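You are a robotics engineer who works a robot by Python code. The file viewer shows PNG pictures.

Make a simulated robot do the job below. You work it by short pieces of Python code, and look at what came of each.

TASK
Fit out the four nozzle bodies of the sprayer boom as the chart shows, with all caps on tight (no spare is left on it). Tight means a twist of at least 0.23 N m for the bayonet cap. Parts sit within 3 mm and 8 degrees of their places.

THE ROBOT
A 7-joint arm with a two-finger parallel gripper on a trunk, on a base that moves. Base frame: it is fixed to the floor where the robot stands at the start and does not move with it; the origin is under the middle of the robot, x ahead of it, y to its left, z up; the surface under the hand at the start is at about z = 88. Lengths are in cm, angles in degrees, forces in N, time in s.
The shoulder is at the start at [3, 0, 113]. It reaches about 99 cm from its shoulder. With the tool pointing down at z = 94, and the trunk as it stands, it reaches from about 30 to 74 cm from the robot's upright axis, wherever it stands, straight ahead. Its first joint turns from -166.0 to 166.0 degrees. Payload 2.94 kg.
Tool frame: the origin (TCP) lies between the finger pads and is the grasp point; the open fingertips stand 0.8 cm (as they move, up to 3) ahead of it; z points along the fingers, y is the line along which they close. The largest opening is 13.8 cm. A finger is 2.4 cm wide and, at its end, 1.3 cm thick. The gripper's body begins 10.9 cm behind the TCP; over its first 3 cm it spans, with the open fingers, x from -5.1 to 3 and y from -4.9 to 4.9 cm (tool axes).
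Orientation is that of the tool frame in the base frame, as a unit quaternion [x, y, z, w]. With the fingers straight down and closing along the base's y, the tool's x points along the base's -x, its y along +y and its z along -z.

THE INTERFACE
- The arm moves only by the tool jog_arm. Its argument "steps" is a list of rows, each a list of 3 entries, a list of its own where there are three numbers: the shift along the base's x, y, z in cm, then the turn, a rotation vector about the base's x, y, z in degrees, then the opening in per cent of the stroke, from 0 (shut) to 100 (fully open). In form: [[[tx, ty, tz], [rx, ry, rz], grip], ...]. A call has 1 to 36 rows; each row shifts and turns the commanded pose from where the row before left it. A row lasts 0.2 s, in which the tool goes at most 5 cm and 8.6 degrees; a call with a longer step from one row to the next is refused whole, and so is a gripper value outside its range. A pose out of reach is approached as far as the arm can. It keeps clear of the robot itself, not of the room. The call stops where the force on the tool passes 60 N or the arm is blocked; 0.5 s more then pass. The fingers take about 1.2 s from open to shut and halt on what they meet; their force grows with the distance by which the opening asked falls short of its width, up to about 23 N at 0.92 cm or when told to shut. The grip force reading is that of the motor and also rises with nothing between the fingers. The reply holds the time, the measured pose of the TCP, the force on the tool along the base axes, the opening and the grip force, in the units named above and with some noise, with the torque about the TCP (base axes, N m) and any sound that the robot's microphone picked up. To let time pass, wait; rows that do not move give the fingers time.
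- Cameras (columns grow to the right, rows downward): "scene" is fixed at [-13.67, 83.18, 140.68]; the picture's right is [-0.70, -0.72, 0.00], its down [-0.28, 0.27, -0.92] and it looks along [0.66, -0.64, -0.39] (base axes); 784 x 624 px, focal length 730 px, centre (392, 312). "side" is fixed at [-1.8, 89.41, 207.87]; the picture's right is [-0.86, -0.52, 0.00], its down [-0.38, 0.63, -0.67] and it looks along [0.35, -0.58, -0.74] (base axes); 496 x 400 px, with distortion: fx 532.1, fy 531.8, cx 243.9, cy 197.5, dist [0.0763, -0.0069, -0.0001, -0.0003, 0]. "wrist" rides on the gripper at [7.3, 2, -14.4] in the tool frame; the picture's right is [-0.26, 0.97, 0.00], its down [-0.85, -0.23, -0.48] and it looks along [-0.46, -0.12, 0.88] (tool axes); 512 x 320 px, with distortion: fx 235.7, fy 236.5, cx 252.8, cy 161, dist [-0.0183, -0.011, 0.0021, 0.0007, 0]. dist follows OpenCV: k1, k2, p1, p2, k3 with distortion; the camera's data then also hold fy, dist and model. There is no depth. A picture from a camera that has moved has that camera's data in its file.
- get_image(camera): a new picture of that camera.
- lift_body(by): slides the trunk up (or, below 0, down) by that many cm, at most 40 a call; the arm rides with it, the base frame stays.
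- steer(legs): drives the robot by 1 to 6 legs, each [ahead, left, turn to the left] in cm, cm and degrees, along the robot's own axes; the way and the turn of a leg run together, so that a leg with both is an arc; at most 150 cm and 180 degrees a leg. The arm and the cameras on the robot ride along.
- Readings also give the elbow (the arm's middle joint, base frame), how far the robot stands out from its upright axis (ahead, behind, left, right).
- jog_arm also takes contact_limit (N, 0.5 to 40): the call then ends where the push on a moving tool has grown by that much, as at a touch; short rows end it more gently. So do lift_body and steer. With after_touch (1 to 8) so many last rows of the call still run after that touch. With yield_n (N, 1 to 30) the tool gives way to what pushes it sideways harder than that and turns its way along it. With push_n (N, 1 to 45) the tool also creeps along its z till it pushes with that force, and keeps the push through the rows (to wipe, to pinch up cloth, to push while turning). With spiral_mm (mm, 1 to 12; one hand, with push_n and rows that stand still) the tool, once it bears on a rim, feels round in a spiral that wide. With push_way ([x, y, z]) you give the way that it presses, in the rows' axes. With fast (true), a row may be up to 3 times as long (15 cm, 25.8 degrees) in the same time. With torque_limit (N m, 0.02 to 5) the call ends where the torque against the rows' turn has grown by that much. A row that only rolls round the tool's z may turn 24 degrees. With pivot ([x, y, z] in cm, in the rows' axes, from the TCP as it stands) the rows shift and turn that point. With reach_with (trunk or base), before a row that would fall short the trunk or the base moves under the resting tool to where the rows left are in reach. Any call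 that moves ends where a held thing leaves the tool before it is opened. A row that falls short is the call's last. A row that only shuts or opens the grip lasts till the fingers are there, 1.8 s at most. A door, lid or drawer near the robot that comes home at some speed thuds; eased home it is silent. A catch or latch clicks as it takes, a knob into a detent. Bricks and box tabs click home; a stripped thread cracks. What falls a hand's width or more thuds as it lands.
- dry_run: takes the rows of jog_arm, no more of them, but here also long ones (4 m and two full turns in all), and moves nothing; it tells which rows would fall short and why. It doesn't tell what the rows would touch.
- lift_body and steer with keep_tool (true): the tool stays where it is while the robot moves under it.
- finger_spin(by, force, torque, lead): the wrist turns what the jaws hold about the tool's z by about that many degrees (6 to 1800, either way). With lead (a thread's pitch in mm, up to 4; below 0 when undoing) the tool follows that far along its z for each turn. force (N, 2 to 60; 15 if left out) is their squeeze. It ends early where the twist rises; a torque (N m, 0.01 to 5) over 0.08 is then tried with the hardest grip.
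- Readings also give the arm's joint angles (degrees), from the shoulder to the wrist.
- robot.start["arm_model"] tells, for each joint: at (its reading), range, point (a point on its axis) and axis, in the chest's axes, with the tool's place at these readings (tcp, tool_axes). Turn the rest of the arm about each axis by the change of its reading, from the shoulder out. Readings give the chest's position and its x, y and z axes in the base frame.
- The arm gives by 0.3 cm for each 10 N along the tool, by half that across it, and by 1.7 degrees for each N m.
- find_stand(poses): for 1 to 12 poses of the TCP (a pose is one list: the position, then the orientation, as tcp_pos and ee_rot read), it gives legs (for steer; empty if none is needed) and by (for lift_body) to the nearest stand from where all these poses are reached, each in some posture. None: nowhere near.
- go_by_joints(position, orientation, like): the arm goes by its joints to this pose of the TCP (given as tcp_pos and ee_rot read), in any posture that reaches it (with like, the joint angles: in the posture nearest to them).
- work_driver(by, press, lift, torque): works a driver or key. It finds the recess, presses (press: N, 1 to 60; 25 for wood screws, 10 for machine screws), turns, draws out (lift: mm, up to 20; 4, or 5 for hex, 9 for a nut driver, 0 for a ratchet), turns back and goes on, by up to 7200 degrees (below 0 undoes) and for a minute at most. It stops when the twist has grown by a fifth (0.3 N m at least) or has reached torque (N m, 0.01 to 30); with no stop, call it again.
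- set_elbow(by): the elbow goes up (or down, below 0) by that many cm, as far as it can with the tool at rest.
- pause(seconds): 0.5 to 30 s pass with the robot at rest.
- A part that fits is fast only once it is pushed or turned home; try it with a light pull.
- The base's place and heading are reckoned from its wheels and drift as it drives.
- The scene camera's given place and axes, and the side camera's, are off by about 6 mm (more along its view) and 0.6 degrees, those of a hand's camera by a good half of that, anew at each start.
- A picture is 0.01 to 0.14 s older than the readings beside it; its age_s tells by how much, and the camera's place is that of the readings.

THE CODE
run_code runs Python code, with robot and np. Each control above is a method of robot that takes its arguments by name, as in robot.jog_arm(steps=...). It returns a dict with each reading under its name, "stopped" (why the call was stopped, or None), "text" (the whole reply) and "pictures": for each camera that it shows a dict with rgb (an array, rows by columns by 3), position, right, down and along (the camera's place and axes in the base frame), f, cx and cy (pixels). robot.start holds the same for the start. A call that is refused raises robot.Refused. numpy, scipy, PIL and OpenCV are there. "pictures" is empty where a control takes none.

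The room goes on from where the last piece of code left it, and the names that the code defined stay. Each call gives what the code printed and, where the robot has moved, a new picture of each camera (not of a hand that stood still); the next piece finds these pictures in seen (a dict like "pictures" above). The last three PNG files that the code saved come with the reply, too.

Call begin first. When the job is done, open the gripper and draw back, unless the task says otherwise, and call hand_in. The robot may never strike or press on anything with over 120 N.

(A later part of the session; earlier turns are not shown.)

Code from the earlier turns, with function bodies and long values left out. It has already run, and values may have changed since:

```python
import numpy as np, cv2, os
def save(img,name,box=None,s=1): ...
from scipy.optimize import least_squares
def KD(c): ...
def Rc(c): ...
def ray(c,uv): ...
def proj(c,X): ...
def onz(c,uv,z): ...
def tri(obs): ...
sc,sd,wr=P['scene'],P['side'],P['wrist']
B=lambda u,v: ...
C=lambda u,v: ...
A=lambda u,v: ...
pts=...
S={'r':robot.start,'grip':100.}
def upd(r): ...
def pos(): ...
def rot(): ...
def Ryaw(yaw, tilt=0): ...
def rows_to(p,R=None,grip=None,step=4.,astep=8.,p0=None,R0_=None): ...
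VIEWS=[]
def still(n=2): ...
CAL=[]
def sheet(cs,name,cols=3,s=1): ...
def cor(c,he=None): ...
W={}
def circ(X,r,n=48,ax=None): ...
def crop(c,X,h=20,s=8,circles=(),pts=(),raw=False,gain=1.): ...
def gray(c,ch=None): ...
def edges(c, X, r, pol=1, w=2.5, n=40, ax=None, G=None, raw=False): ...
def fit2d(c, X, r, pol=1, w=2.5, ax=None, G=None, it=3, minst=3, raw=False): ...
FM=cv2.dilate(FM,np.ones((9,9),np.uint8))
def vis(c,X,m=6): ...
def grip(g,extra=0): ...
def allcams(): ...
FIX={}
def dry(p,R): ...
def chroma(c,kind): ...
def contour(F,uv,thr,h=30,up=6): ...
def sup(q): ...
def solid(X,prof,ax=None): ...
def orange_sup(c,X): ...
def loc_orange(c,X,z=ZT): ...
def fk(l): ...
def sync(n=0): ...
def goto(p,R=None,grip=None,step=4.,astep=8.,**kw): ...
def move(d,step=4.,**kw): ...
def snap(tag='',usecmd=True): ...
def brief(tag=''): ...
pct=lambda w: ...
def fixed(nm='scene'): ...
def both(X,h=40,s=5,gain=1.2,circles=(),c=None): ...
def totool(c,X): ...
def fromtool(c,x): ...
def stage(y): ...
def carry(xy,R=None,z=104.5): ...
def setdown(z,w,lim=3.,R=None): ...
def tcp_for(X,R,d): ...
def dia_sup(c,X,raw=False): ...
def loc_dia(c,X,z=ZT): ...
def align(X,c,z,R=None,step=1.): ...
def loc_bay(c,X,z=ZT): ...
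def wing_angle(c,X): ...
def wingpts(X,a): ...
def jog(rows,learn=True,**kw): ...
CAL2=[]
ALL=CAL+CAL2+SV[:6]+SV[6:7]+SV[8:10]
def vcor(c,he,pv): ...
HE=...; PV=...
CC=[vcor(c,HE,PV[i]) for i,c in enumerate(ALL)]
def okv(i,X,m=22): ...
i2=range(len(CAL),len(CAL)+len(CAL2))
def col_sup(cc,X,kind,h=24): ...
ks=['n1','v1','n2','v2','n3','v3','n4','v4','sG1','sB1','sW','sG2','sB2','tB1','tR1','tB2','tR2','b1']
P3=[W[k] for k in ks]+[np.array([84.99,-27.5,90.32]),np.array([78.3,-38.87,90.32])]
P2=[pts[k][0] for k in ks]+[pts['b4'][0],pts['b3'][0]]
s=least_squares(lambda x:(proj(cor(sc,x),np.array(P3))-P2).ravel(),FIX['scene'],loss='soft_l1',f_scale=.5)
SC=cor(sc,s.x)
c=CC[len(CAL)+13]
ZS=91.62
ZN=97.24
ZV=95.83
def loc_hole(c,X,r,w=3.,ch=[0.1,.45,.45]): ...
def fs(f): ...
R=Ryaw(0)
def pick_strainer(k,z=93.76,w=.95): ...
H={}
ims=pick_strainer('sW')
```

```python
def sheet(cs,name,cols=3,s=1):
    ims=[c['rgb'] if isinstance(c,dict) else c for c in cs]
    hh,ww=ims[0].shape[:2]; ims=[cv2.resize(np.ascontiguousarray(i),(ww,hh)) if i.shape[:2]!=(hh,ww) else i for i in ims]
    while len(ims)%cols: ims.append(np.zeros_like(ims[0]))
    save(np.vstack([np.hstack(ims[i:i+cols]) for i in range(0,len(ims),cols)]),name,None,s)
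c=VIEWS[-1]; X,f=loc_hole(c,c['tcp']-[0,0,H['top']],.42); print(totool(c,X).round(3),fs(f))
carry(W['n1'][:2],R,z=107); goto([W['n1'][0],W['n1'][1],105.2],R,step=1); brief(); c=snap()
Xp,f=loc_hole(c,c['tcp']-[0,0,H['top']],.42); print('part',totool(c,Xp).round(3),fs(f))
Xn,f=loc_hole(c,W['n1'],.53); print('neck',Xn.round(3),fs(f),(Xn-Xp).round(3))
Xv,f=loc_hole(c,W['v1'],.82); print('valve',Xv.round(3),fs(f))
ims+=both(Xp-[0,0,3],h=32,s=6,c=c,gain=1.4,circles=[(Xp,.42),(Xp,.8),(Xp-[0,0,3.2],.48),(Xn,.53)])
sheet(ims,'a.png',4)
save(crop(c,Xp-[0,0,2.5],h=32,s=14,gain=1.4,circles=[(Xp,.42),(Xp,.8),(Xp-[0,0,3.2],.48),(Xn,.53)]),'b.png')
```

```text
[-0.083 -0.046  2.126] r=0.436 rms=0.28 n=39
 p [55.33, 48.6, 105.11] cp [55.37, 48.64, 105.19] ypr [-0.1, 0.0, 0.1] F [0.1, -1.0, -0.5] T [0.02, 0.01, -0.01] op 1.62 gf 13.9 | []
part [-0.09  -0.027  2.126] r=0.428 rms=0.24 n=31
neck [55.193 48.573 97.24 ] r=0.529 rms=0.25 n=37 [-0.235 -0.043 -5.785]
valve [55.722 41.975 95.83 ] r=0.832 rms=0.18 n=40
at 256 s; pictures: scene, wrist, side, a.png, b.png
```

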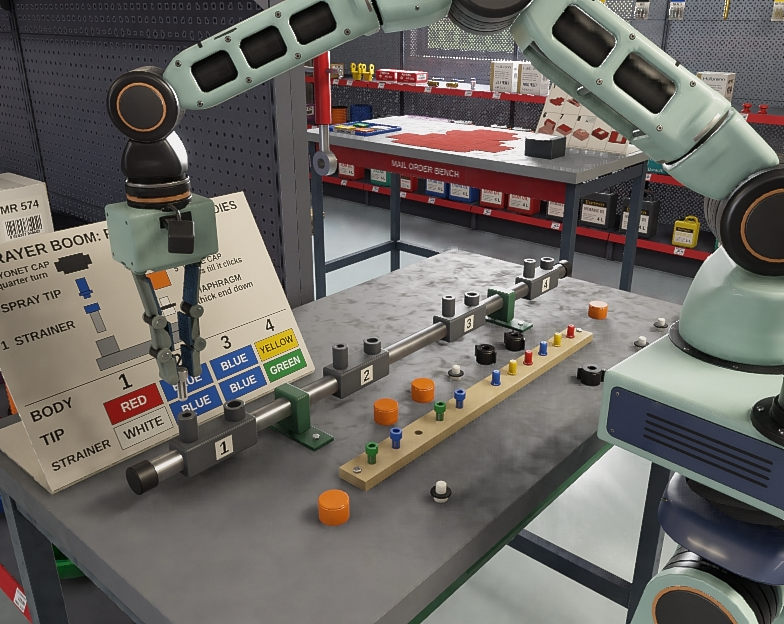

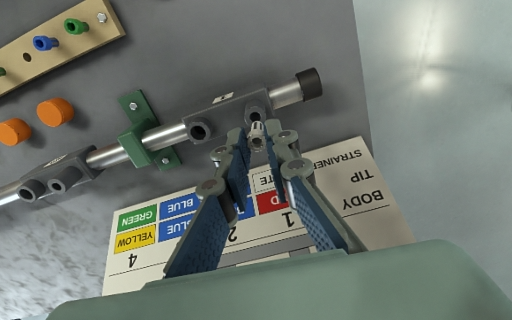

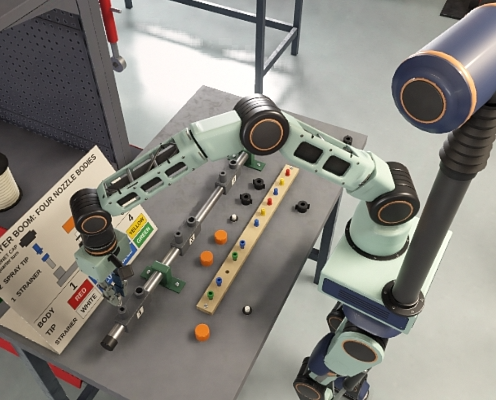

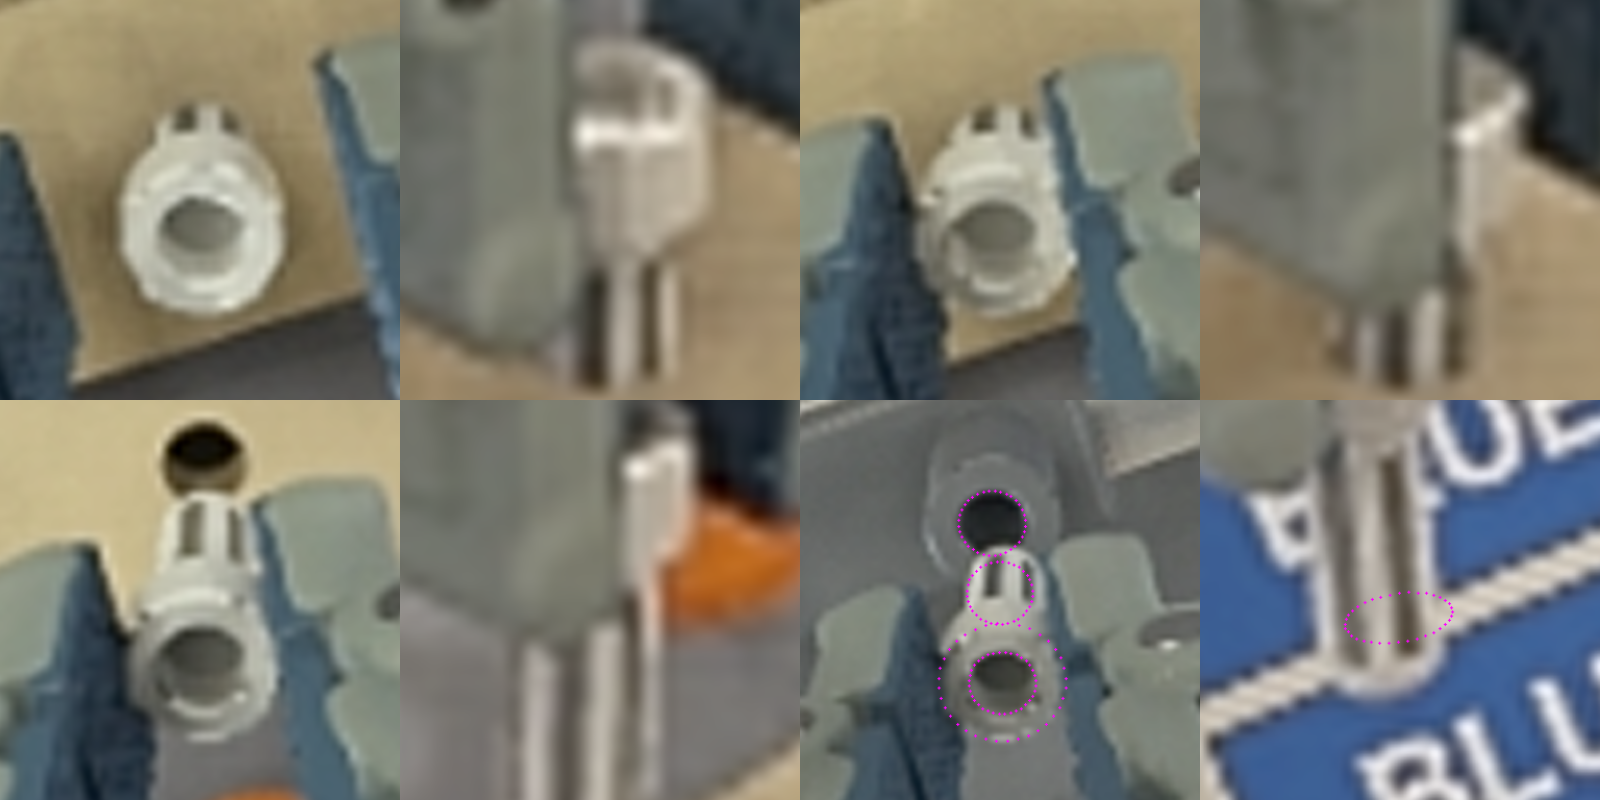

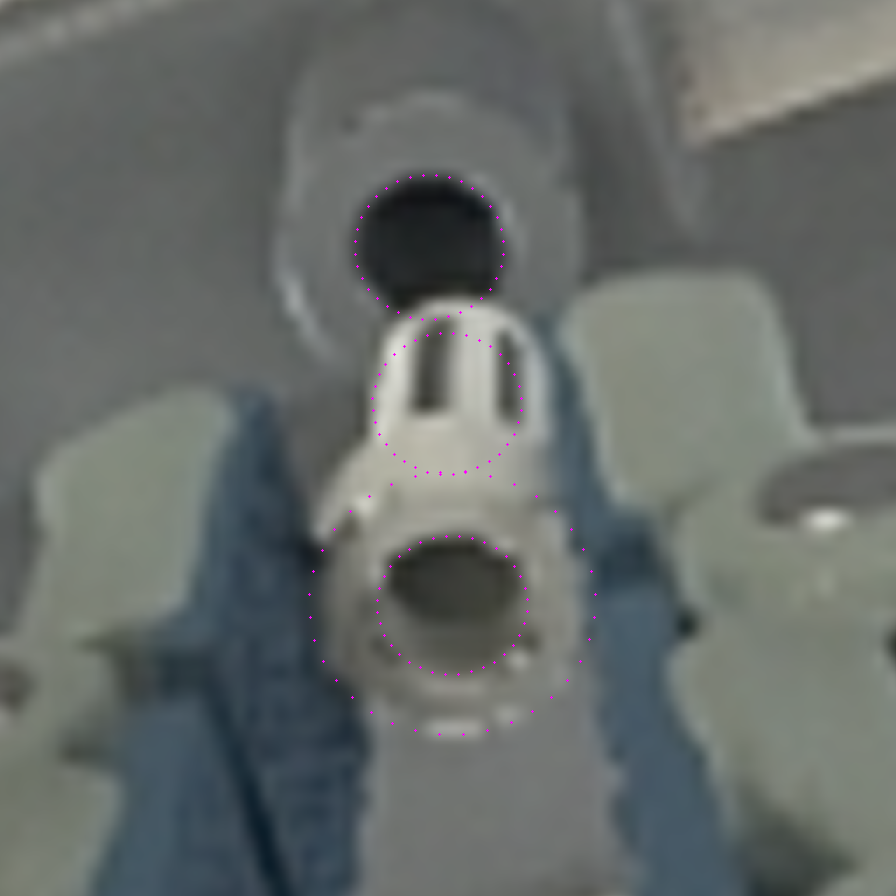

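```python
def arcfit(c,X,r,pol,half=75,G=None,w=2.5,free_r=False,centre=180,minst=3):
    # fit only the arc whose outward direction (base frame) is near 'centre' degrees, turned to face the camera
    cc=cor(c); X=np.array(X,float).copy(); n=72
    v=cc['position'][:2]-X[:2]; a0=np.degrees(np.arctan2(v[1],v[0]))+centre-180
    ang=np.arange(n)*360/n; sel=np.abs((ang-a0+180)%360-180)<=half
    for k in range(3):
        e,nn,st=edges(cc,X,r,pol,w if k==0 else 1.3,n,None,G,raw=True); m=sel&(st>minst)
        fn=lambda x:np.sum((proj(cc,circ(X+[x[0],x[1],0],x[2] if free_r else r,n))-e)*nn,1)[m]
        s=least_squares(fn,[0,0,r],loss='cauchy',f_scale=.25); X[:2]+=s.x[:2]
        if free_r: r=s.x[2]
    return X,dict(r=r,rms=float(np.sqrt(np.mean(s.fun**2))),n=int(m.sum()))
LS=3.62
for v in [c]:
    for fr in [False,True]:
        Xt,f=arcfit(v,Xp-[0,0,LS],.48,-1,85,free_r=fr); print(totool(v,Xt).round(3),fs(f))
Xt,f=arcfit(c,Xp-[0,0,LS],.48,-1,85); H['end']=totool(c,Xt)
NV={1:Xn-Xv}; print(NV)
d=Xn-Xt; print(d)
goto([c['cp'][0]+d[0],c['cp'][1]+d[1],c['cp'][2]],R); c=snap()
Xn2,f=loc_hole(c,Xn,.53); Xv2,f2=loc_hole(c,Xv,.82); print('err',(Xn2-fromtool(c,H['end'])).round(3),(Xv2+NV[1]-fromtool(c,H['end'])).round(3),fs(f),fs(f2))
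move([0,0,-(fromtool(c,H['end'])[2]-ZN-.35)],step=.6); c=snap(); brief()
Xv2,f2=loc_hole(c,Xv,.82); E=fromtool(c,H['end']); print('err',(Xv2+NV[1]-E).round(3),fs(f2))
ims=both(E,h=30,s=12,c=c,gain=1.4,circles=[(E,.48),(Xv2+NV[1],.53)])
sheet(ims,'a.png',2)
```

```text
[-0.009  0.059  5.746] r=0.480 rms=0.31 n=34
[-0.085  0.068  5.746] r=0.542 rms=0.12 n=34
{1: array([-0.52948692,  6.59835352,  1.41      ])}
[-0.15464808 -0.13741341 -2.16513545]
err [ 0.012  0.033 -2.174] [ 0.005  0.024 -2.174] r=0.528 rms=0.14 n=33 r=0.828 rms=0.13 n=40
 p [55.13, 48.35, 103.33] cp [55.2, 48.48, 103.36] ypr [-0.1, 0.0, 0.1] F [-0.4, -0.1, 0.1] T [0.01, -0.02, 0.02] op 1.62 gf 14.0 | []
err [-0.015  0.029 -0.33 ] r=0.829 rms=0.17 n=40
at 258 s; pictures: scene, wrist, side, a.png
```

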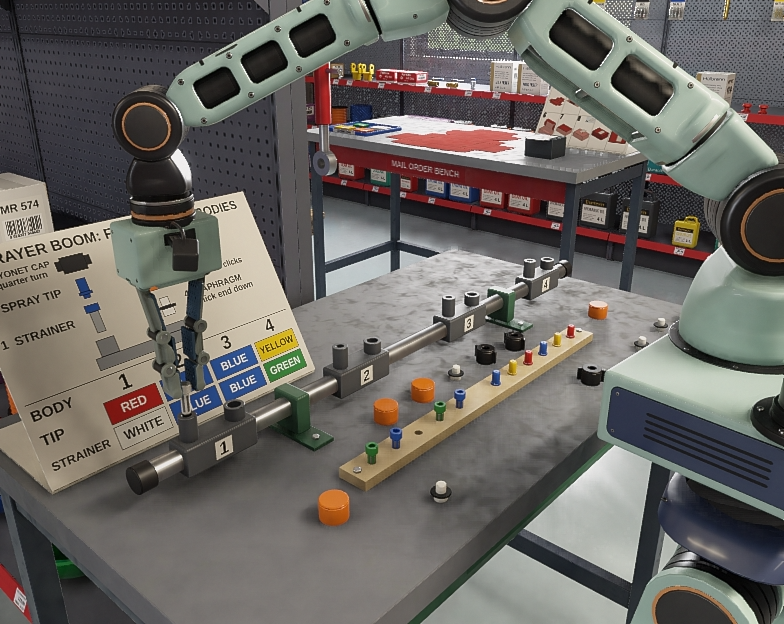

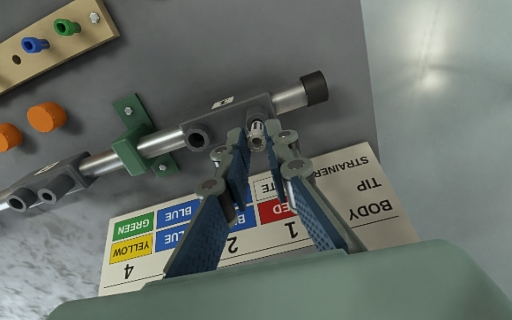

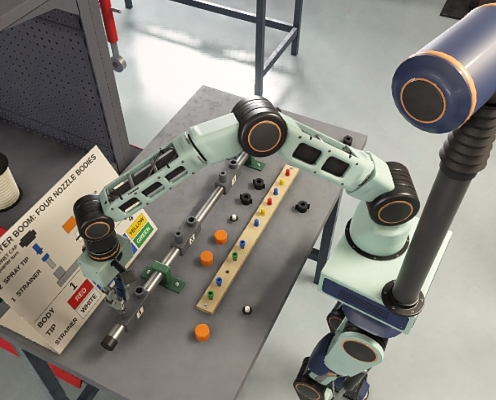

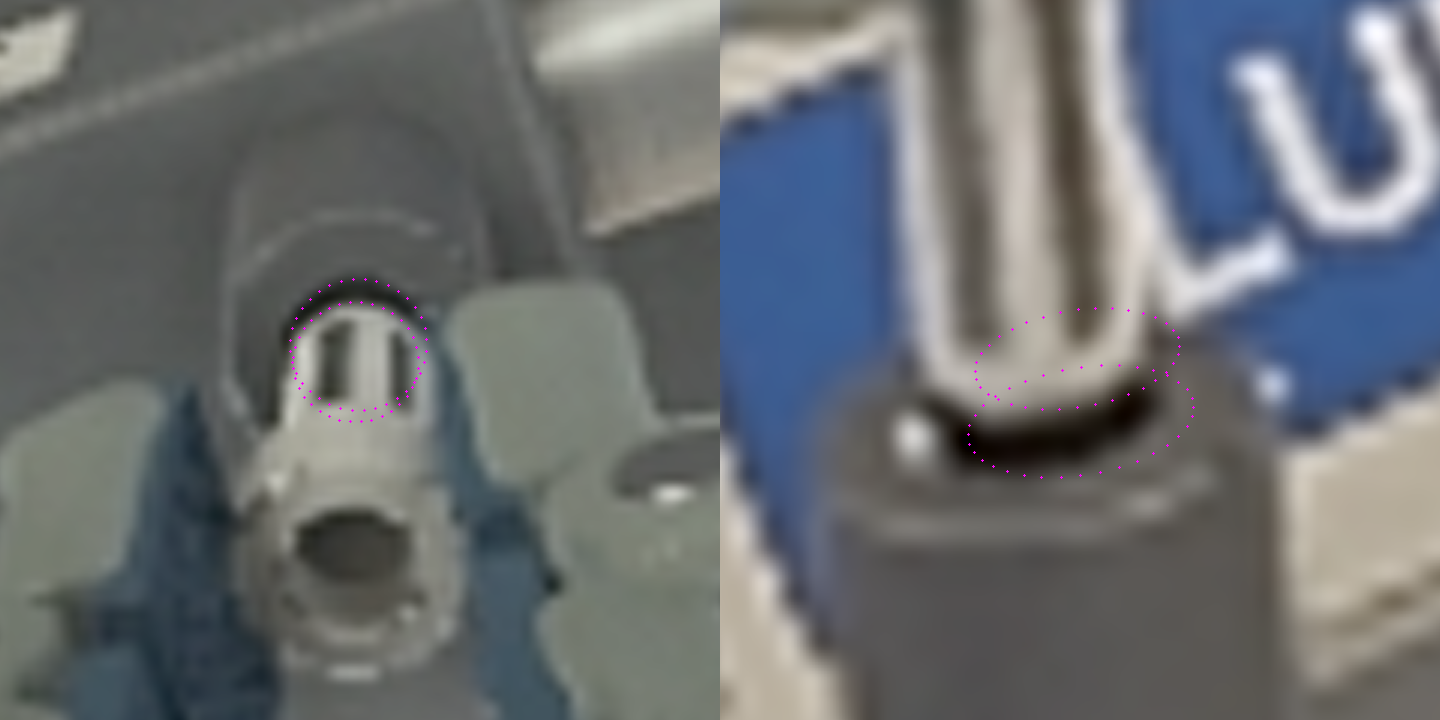

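```python
def down(d,lim=3.,st=.1,dxy=(0,0)):
    n=int(np.ceil(d/st-1e-6)); return jog([[[dxy[0]/n,dxy[1]/n,-d/n],[0,0,0],S['grip']]]*n,contact_limit=lim)
def meanF(n=4):
    r=still(n); import re
    m=re.search(r'mean force: \[(.*?)\]',r['text']); return np.array([float(x) for x in m.group(1).split(',')])
move([-.05,.02,0])
r=down(.9,3,.08); brief(); c=snap(); E=fromtool(c,H['end']); print('depth',ZN-E[2],meanF())
ims=both(W['n1']+[0,0,.5],h=30,s=12,c=c,gain=1.4)
sheet(ims,'a.png',2)
```

```text
p [55.15, 48.58, 102.52] cp [55.15, 48.5, 102.46] ypr [-0.1, 0.0, 0.1] F [0.1, -0.4, -0.4] T [0.02, -0.04, 0.0] op 1.62 gf 14.2 | []
depth 0.5096511322061303 [-0.24 -0.12 -0.06]
at 262 s; pictures: scene, wrist, side, a.png
```

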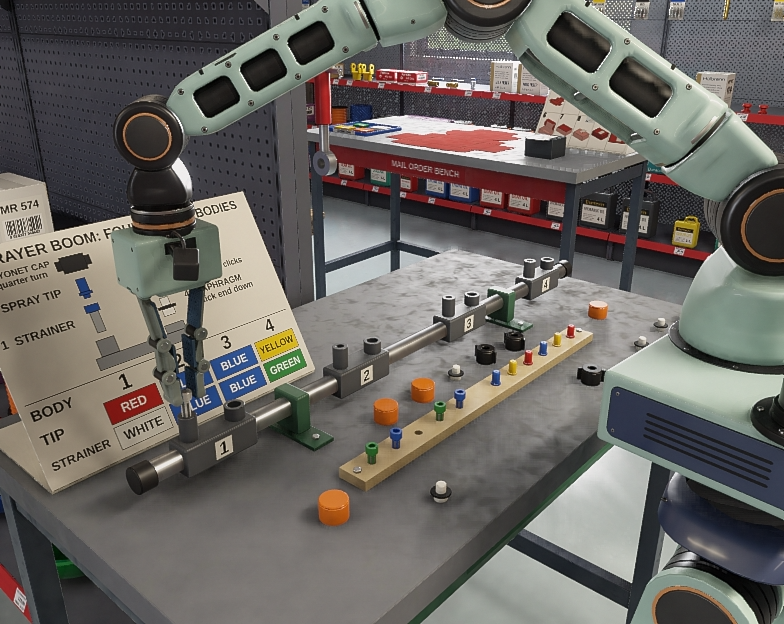

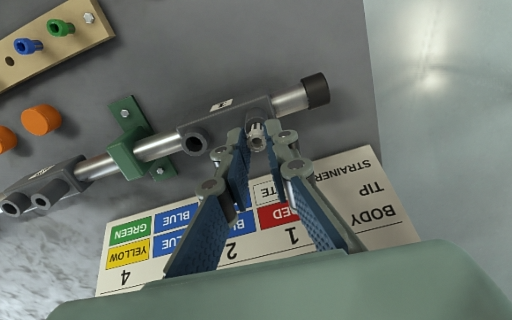

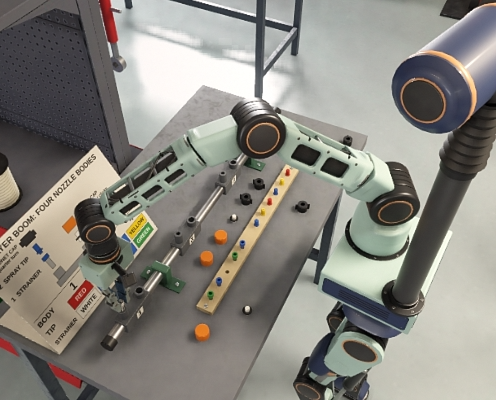

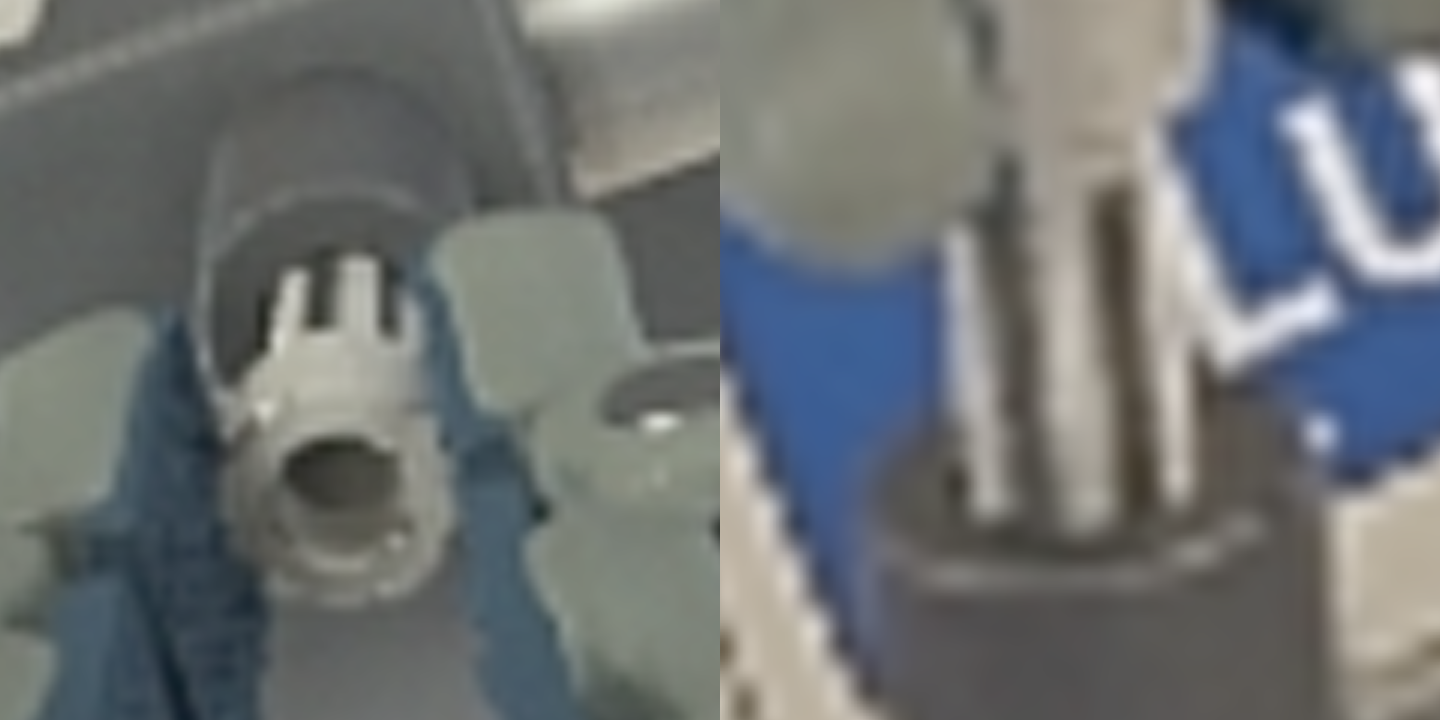

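```python
r=down(2.5,3.5,.1,(0,.06)); brief(); c=snap(); E=fromtool(c,H['end']); print('depth',ZN-E[2],meanF())
ims=both(W['n1']+[0,0,.5],h=30,s=12,c=c,gain=1.4)
sheet(ims,'a.png',2)
```

```text
p [55.05, 48.52, 100.36] cp [55.15, 48.55, 100.36] ypr [-0.1, 0.0, 0.1] F [0.0, -0.1, 0.8] T [0.01, -0.02, -0.03] op 1.62 gf 13.7 | ['stopped in row 23: the force on the tool changed by as much as was asked; the commanded pose now lies on the r']
depth 2.6478286827798456 [-0.3   0.08  0.  ]
at 268 s; pictures: scene, wrist, side, a.png
```

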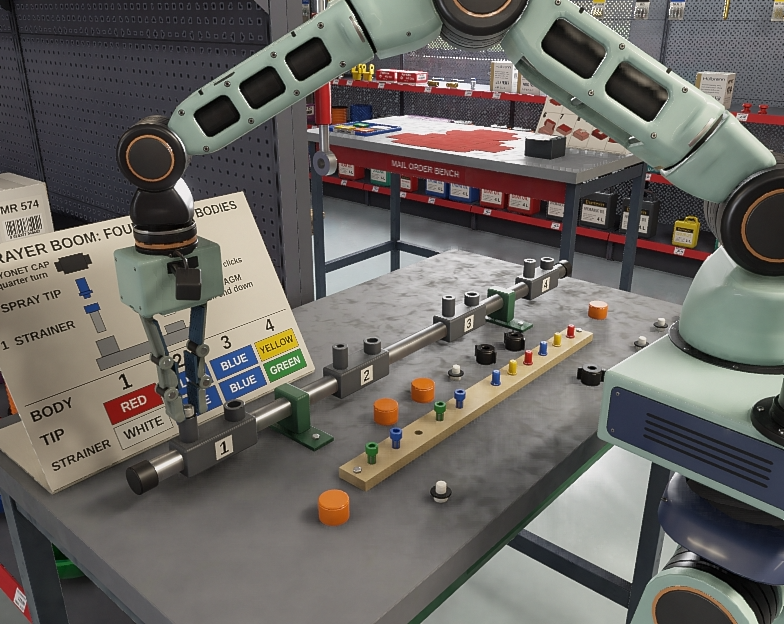

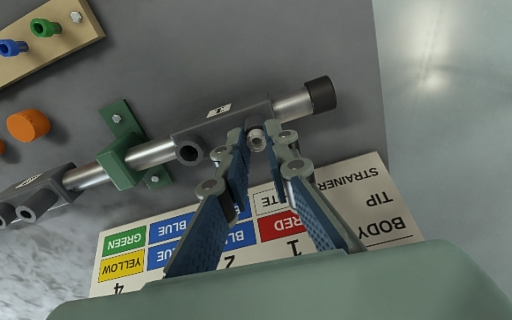

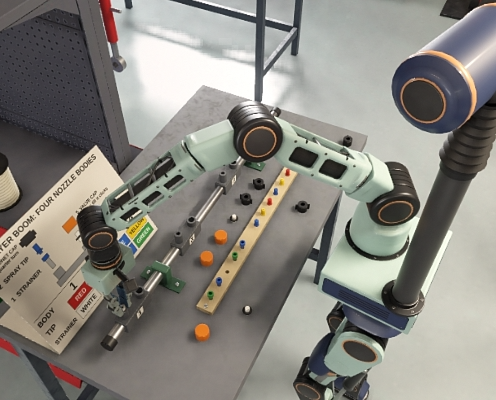

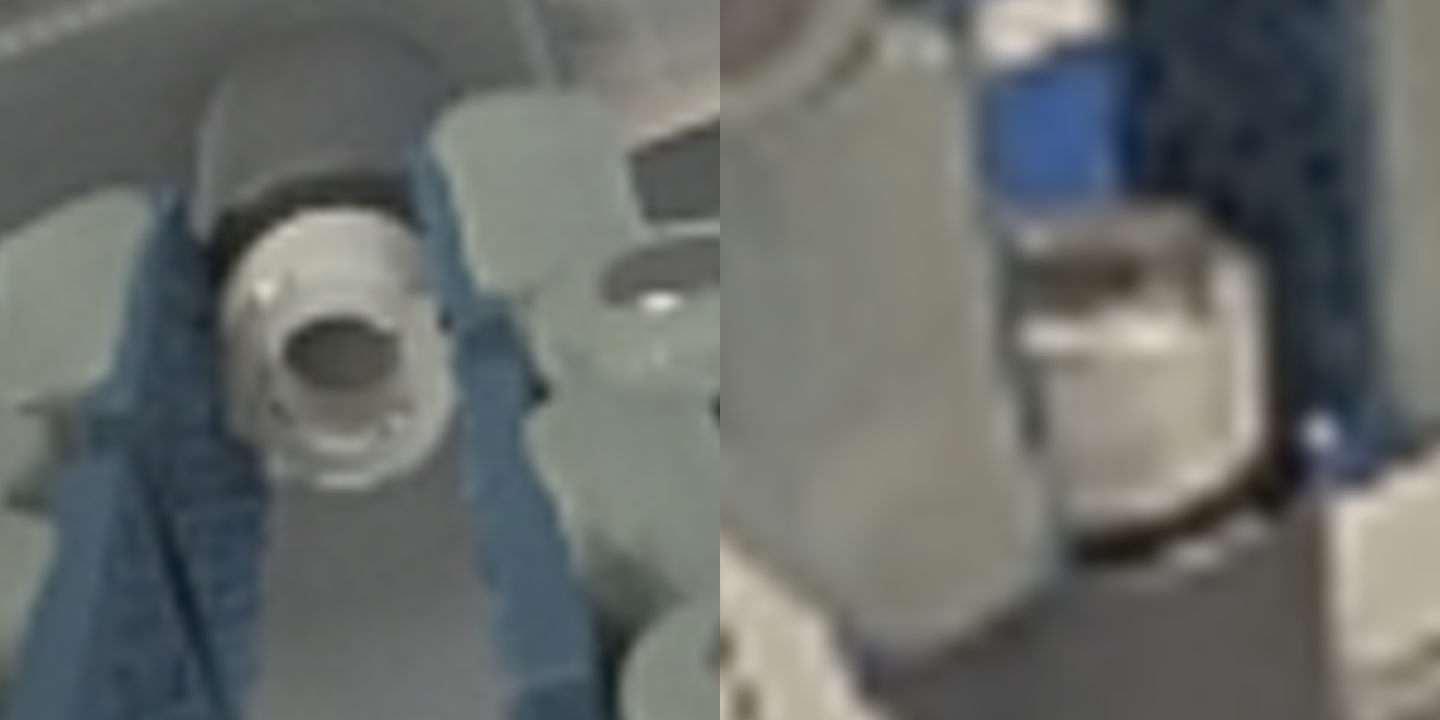

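```python
def release(w,X,up=2.5,h=30,s=6,gain=1.4):
    grip(pct(w),1); move([0,0,up],step=1); c=snap(); return c,both(X,h=h,s=s,c=c,gain=gain)
ZH=ZN+1.0
c,ims=release(3.,W['n1']+[0,0,.5])
def check_strainer(c,b):
    Xv,f2=loc_hole(c,W['v%d'%b],.82); Xs,f=loc_hole(c,np.array([*W['n%d'%b][:2],ZH]),.42); print('strainer top - neck',(Xs-Xv-NV[b]).round(3),fs(f),fs(f2))
check_strainer(c,1)
def hover_strainer(b,kind):
    n='n%d'%b; v='v%d'%b
    carry(W[n][:2],R,z=106.5); goto([W[n][0]+.05,W[n][1],105.4],R,step=1); c=snap()
    Xp,f=loc_hole(c,c['tcp']-[0,0,H['top']],.42); H['head']=totool(c,Xp); print('head',H['head'].round(3),fs(f))
    Xn,f=loc_hole(c,np.array([*W[n][:2],ZN]),.53); print('neck',Xn.round(3),fs(f))
    Xv,f=loc_hole(c,np.array([*W[v][:2],ZV]),.82); print('valve',Xv.round(3),fs(f))
    NV[b]=Xn-Xv; print('nv',NV[b].round(3))
    Xt,f=arcfit(c,Xp-[0,0,LS],.5,-1,85,G=chroma(c,kind),w=2.); print('end',totool(c,Xt).round(3),fs(f))
    Xt2,f=arcfit(c,Xp-[0,0,LS],.5,-1,85,G=chroma(c,kind),w=2.,free_r=True); print('end free',totool(c,Xt2).round(3),fs(f))
    H['end']=totool(c,Xt)
    return c,Xn,Xv,[crop(c,Xp-[0,0,2.5],h=30,s=6,gain=1.5,circles=[(Xp,.42),(Xt,.5),(Xn,.53)])]
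move([0,0,3])
ims+=pick_strainer('sB1'); 
c,Xn,Xv,im=hover_strainer(2,'blue'); ims+=im
sheet(ims,'a.png',4)
save(crop(c,fromtool(c,H['head'])-[0,0,2.5],h=30,s=14,gain=1.5,circles=[(fromtool(c,H['head']),.42),(fromtool(c,H['end']),.5),(Xn,.53)]),'b.png')
```

```text
strainer top - neck [ 0.018 -0.035  1.   ] r=0.414 rms=0.27 n=32 r=0.831 rms=0.19 n=40
[42.29 27.24 91.62] r=0.435 rms=0.16 n=40
[42.22 27.21 91.62] r=0.431 rms=0.14 n=40 err [-0.001  0.041]
[42.35 27.27 91.62] r=0.433 rms=0.13 n=40 err [0.054 0.056]
closed p [42.31, 27.16, 93.78] cp [42.28, 27.23, 93.76] ypr [-0.1, 0.0, 0.0] F [-1.4, -1.1, -0.5] T [0.01, -0.01, 0.0] op 1.58 gf 13.0 | ['mean force: [-0.03, 0.21, 0.42]']
up p [42.28, 27.2, 95.62] cp [42.28, 27.23, 95.56] ypr [-0.2, 0.0, 0.0] F [0.0, 0.1, 0.3] T [-0.05, 0.0, -0.02] op 1.58 gf 13.9 | []
head [-0.056 -0.04   2.146] r=0.431 rms=0.23 n=36
neck [57.118 23.681 97.24 ] r=0.528 rms=0.24 n=40
valve [57.639 17.094 95.83 ] r=0.826 rms=0.11 n=40
nv [-0.521  6.587  1.41 ]
end [-0.045  0.02   5.767] r=0.500 rms=0.30 n=28
end free [0.086 0.007 5.767] r=0.394 rms=0.22 n=34
at 281 s; pictures: scene, wrist, side, a.png, b.png
```

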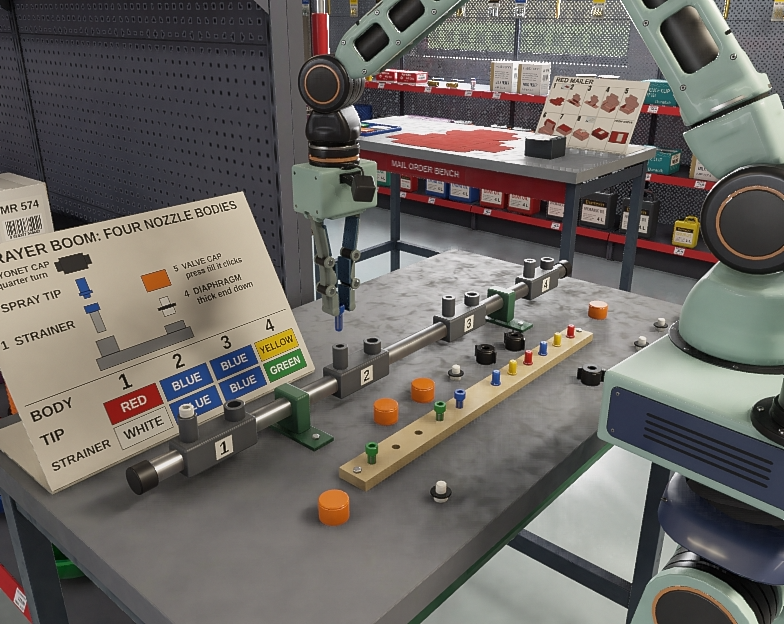

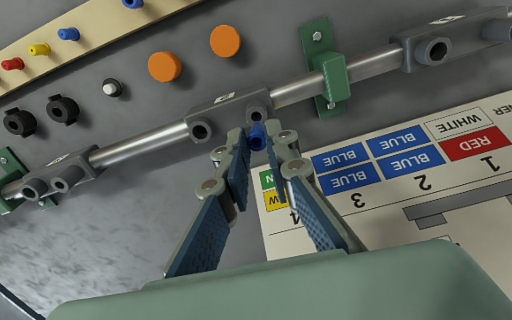

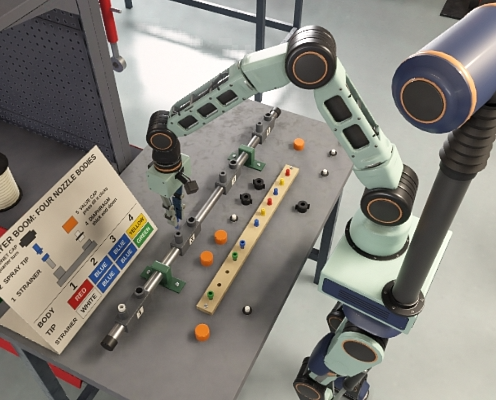

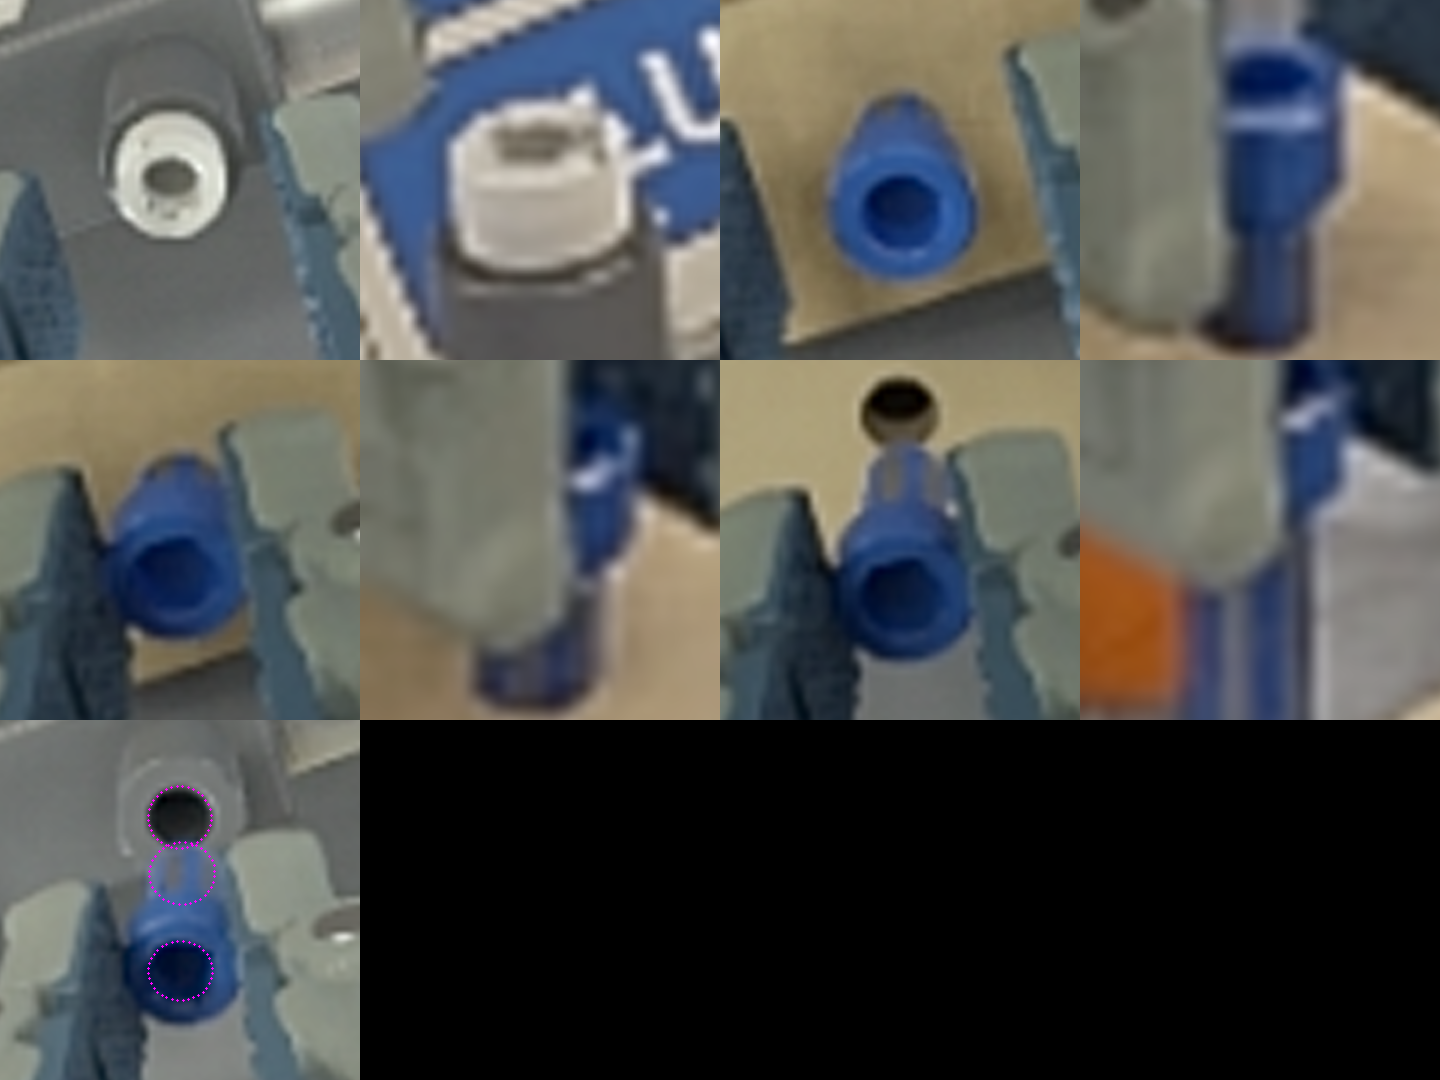

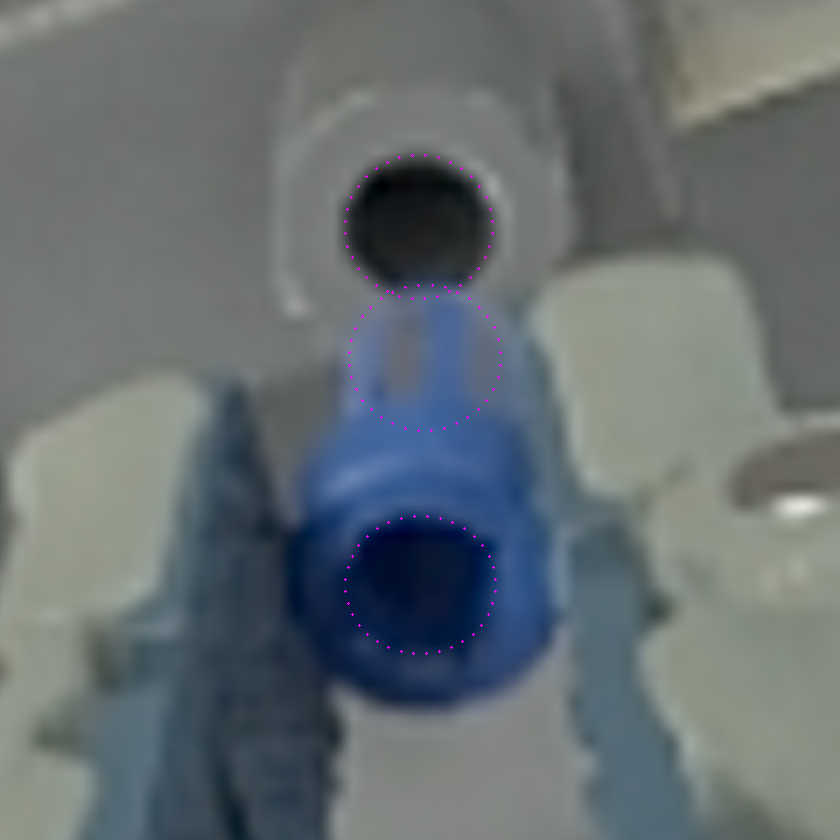

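```python
def neck_now(c,b):
    Xv,f=loc_hole(c,np.array([*W['v%d'%b][:2],ZV]),.82)
    assert f['rms']<.35 and abs(f['r']-.828)<.03,fs(f)
    return Xv+NV[b]
def servo(target,pt,tol=.035,it=5):
    # bring tool point pt over target(c) in xy
    for i in range(it):
        c=snap(); e=target(c)-fromtool(c,pt); print(' e',e.round(3),end='')
        if np.linalg.norm(e[:2])<tol or i==it-1: break
        move([e[0]*.8,e[1]*.8,0])
    print(); return c,e
def insert_strainer(b):
    tg=lambda c:neck_now(c,b)
    c=snap(); e=tg(c)-fromtool(c,H['end']); move([e[0],e[1],e[2]+.35],step=.7)
    c,e=servo(tg,H['end'])
    ims=both(np.array([*W['n%d'%b][:2],ZN+.3]),h=30,s=6,c=c,gain=1.4)
    r=down(.9,3,.08); c=snap(); dep=ZN-fromtool(c,H['end'])[2]; print('depth',dep,r['stopped'])
    if r['stopped']: return False,ims+both(np.array([*W['n%d'%b][:2],ZN+.3]),h=30,s=6,c=c,gain=1.4)
    r=down(2.5,3.5,.1,(0,(H['end'][1]-H['head'][1])*.7)); brief(); c=snap(); dep=ZN-fromtool(c,H['end'])[2]; print('depth',dep)
    if dep<2.5: return False,ims+both(np.array([*W['n%d'%b][:2],ZN+.3]),h=30,s=6,c=c,gain=1.4)
    c,im=release(3.,np.array([*W['n%d'%b][:2],ZN+.5])); check_strainer(c,b); move([0,0,3])
    return True,ims+im
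H['end'][:2]=[-.05,.05]
ok,ims=insert_strainer(2); print(ok)
sheet(ims,'a.png',4)
```

```text
e [-0.032 -0.01  -0.374]
depth 0.5310315176789828 None
 p [57.16, 23.58, 100.33] cp [57.07, 23.69, 100.33] ypr [-0.1, 0.0, 0.0] F [-0.5, 0.2, 0.3] T [-0.04, 0.02, -0.02] op 1.58 gf 13.6 | ['stopped in row 23: the force on the tool changed by as much as was asked; the commanded pose now lies on the r']
depth 2.6454022235017334
strainer top - neck [ 0.017 -0.046  1.006] r=0.419 rms=0.10 n=40 r=0.838 rms=0.15 n=40
True
at 292 s; pictures: scene, wrist, side, a.png
```

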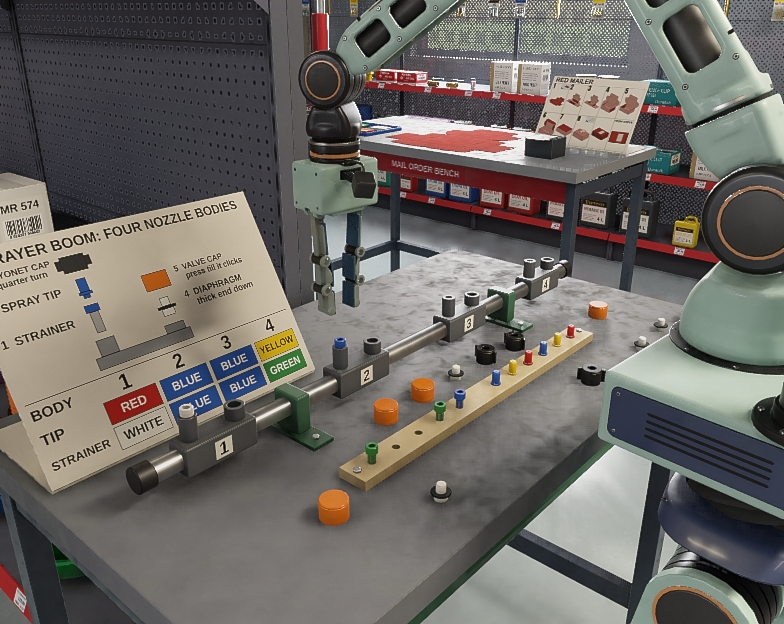

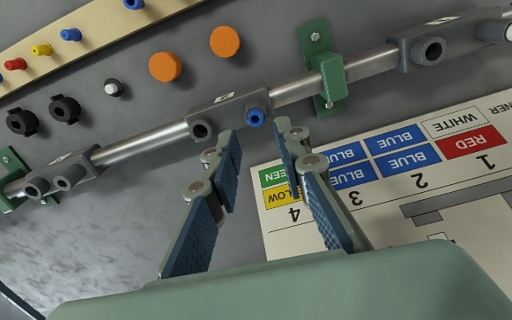

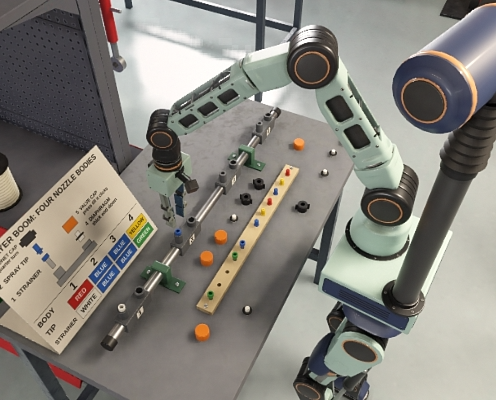

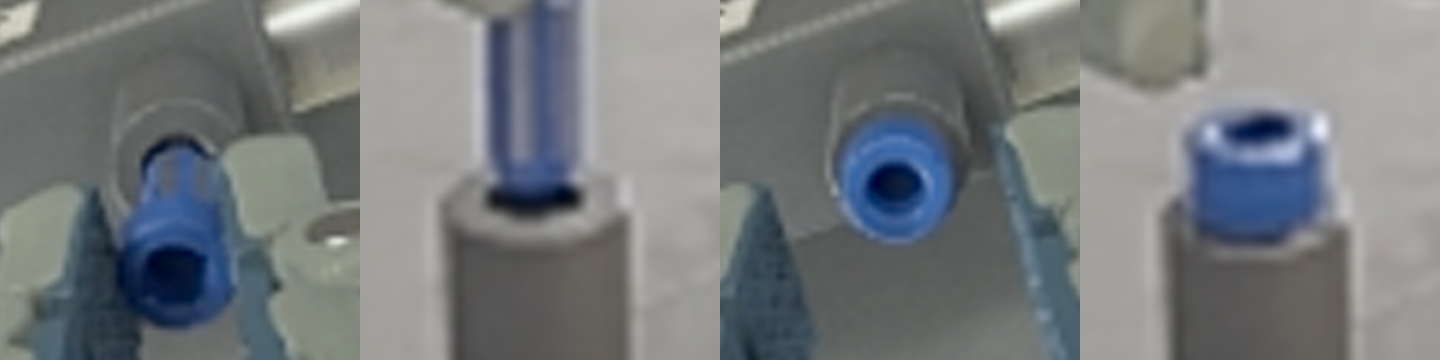

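```python
GY=-.04
def pick_strainer(k,z=93.76,w=.95):
    X=W[k].copy(); X[2]=ZS
    goto([X[0],X[1],max(S['cp'][2],104.5)],R,pct(3.0)); goto([X[0],X[1],95.6],R,step=3); c=snap()
    X,f=loc_hole(c,X,.42); print(X.round(2),fs(f))
    align(X-[0,GY,0],c,z,R,step=.7)
    c,e=servo(lambda c:loc_hole(c,X,.42)[0],np.array([0,GY,2.14]),tol=.06,it=3)
    X,f=loc_hole(c,X,.42); H['pre']=totool(c,X); print('pre',H['pre'].round(3))
    grip(pct(w),1); brief('closed'); c=snap(); ims=both(X-[0,0,1],h=30,s=6,c=c)[:1]
    assert 1.45<S['r']['opening']<1.75
    H['zpick']=c['tcp'][2]; H['top']=c['tcp'][2]-ZS
    r=jog([[[0,0,.3],[0,0,0],S['grip']]]*6,contact_limit=8); assert not r['stopped']
    move([0,0,2],step=1)
    return ims
ims=[]
for k,b,kind in [('sB2',3,'blue'),('sG2',4,'green')]:
    ims+=pick_strainer(k)
    c,Xn,Xv,im=hover_strainer(b,kind); ims+=im
    assert np.linalg.norm(NV[b]-NV[2])<.08 and np.linalg.norm(H['end'][:2]-H['pre'][:2])<.15
    H['end'][:2]=(H['end'][:2]+2*H['pre'][:2])/3
    ok,im=insert_strainer(b); ims+=im; print(ok)
    if not ok: break
sheet(ims,'a.png',6,.75)
```

```text
[43.37 13.74 91.62] r=0.434 rms=0.18 n=40
 e [ 0.044  0.035 -0.026]
pre [-0.044 -0.005  2.166]
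closed p [43.32, 13.71, 93.84] cp [43.37, 13.78, 93.77] ypr [0.3, 0.0, 0.0] F [0.5, -0.3, -0.5] T [0.01, -0.01, -0.01] op 1.58 gf 14.1 | ['mean force: [-0.05, -0.08, -0.03]']
head [-0.048 -0.033  2.159] r=0.441 rms=0.19 n=40
neck [58.989 -1.262 97.24 ] r=0.537 rms=0.25 n=40
valve [59.5   -7.859 95.83 ] r=0.836 rms=0.14 n=40
nv [-0.51   6.598  1.41 ]
end [-0.031 -0.015  5.779] r=0.500 rms=0.31 n=28
end free [ 0.118 -0.028  5.78 ] r=0.383 rms=0.14 n=34
 e [ 0.077  0.039 -0.373] e [-0.017 -0.014 -0.375]
depth 0.5233918755495353 None
 p [58.93, -1.2, 100.23] cp [58.99, -1.26, 100.23] ypr [-0.1, 0.2, -0.0] F [-0.4, -0.5, -0.5] T [0.01, -0.03, 0.02] op 1.58 gf 13.4 | ['stopped in row 24: the force on the tool changed by as much as was asked; the commanded pose now lies on the r']
depth 2.758640986479975
strainer top - neck [-0.023 -0.036  1.   ] r=0.423 rms=0.12 n=40 r=0.832 rms=0.11 n=40
True
[43.06 18.23 91.62] r=0.433 rms=0.19 n=40
 e [-0.034  0.061 -0.021] e [-0.092 -0.014 -0.033] e [-0.017 -0.091 -0.009]
pre [ 0.017 -0.13   2.149]
closed p [42.97, 18.23, 93.73] cp [42.95, 18.3, 93.77] ypr [0.1, -0.1, -0.0] F [-1.0, 0.4, -0.4] T [0.02, -0.01, 0.01] op 1.58 gf 14.4 | ['mean force: [-0.02, -0.07, -0.15]']
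head [-0.053 -0.018  2.14 ] r=0.439 rms=0.16 n=40
neck [ 60.98  -26.165  97.24 ] r=0.530 rms=0.11 n=40
valve [ 61.491 -32.751  95.83 ] r=0.819 rms=0.14 n=40
nv [-0.511  6.586  1.41 ]
end [-0.04  -0.077  5.76 ] r=0.500 rms=0.28 n=28
end free [ 0.077 -0.091  5.76 ] r=0.405 rms=0.23 n=34
 e [-0.019  0.023 -0.348]
depth 0.5452837946184701 None
 p [60.92, -26.18, 100.35] cp [60.9, -26.11, 100.35] ypr [0.1, -0.1, -0.0] F [-0.3, -0.8, 0.1] T [0.03, -0.01, 0.01] op 1.58 gf 13.2 | ['stopped in row 24: the force on the tool changed by as much as was asked; the commanded pose now lies on the r']
depth 2.655429933192977
strainer top - neck [0.023 0.039 0.998] r=0.435 rms=0.17 n=40 r=0.839 rms=0.14 n=40
True
at 340 s; pictures: scene, wrist, side, a.png
```

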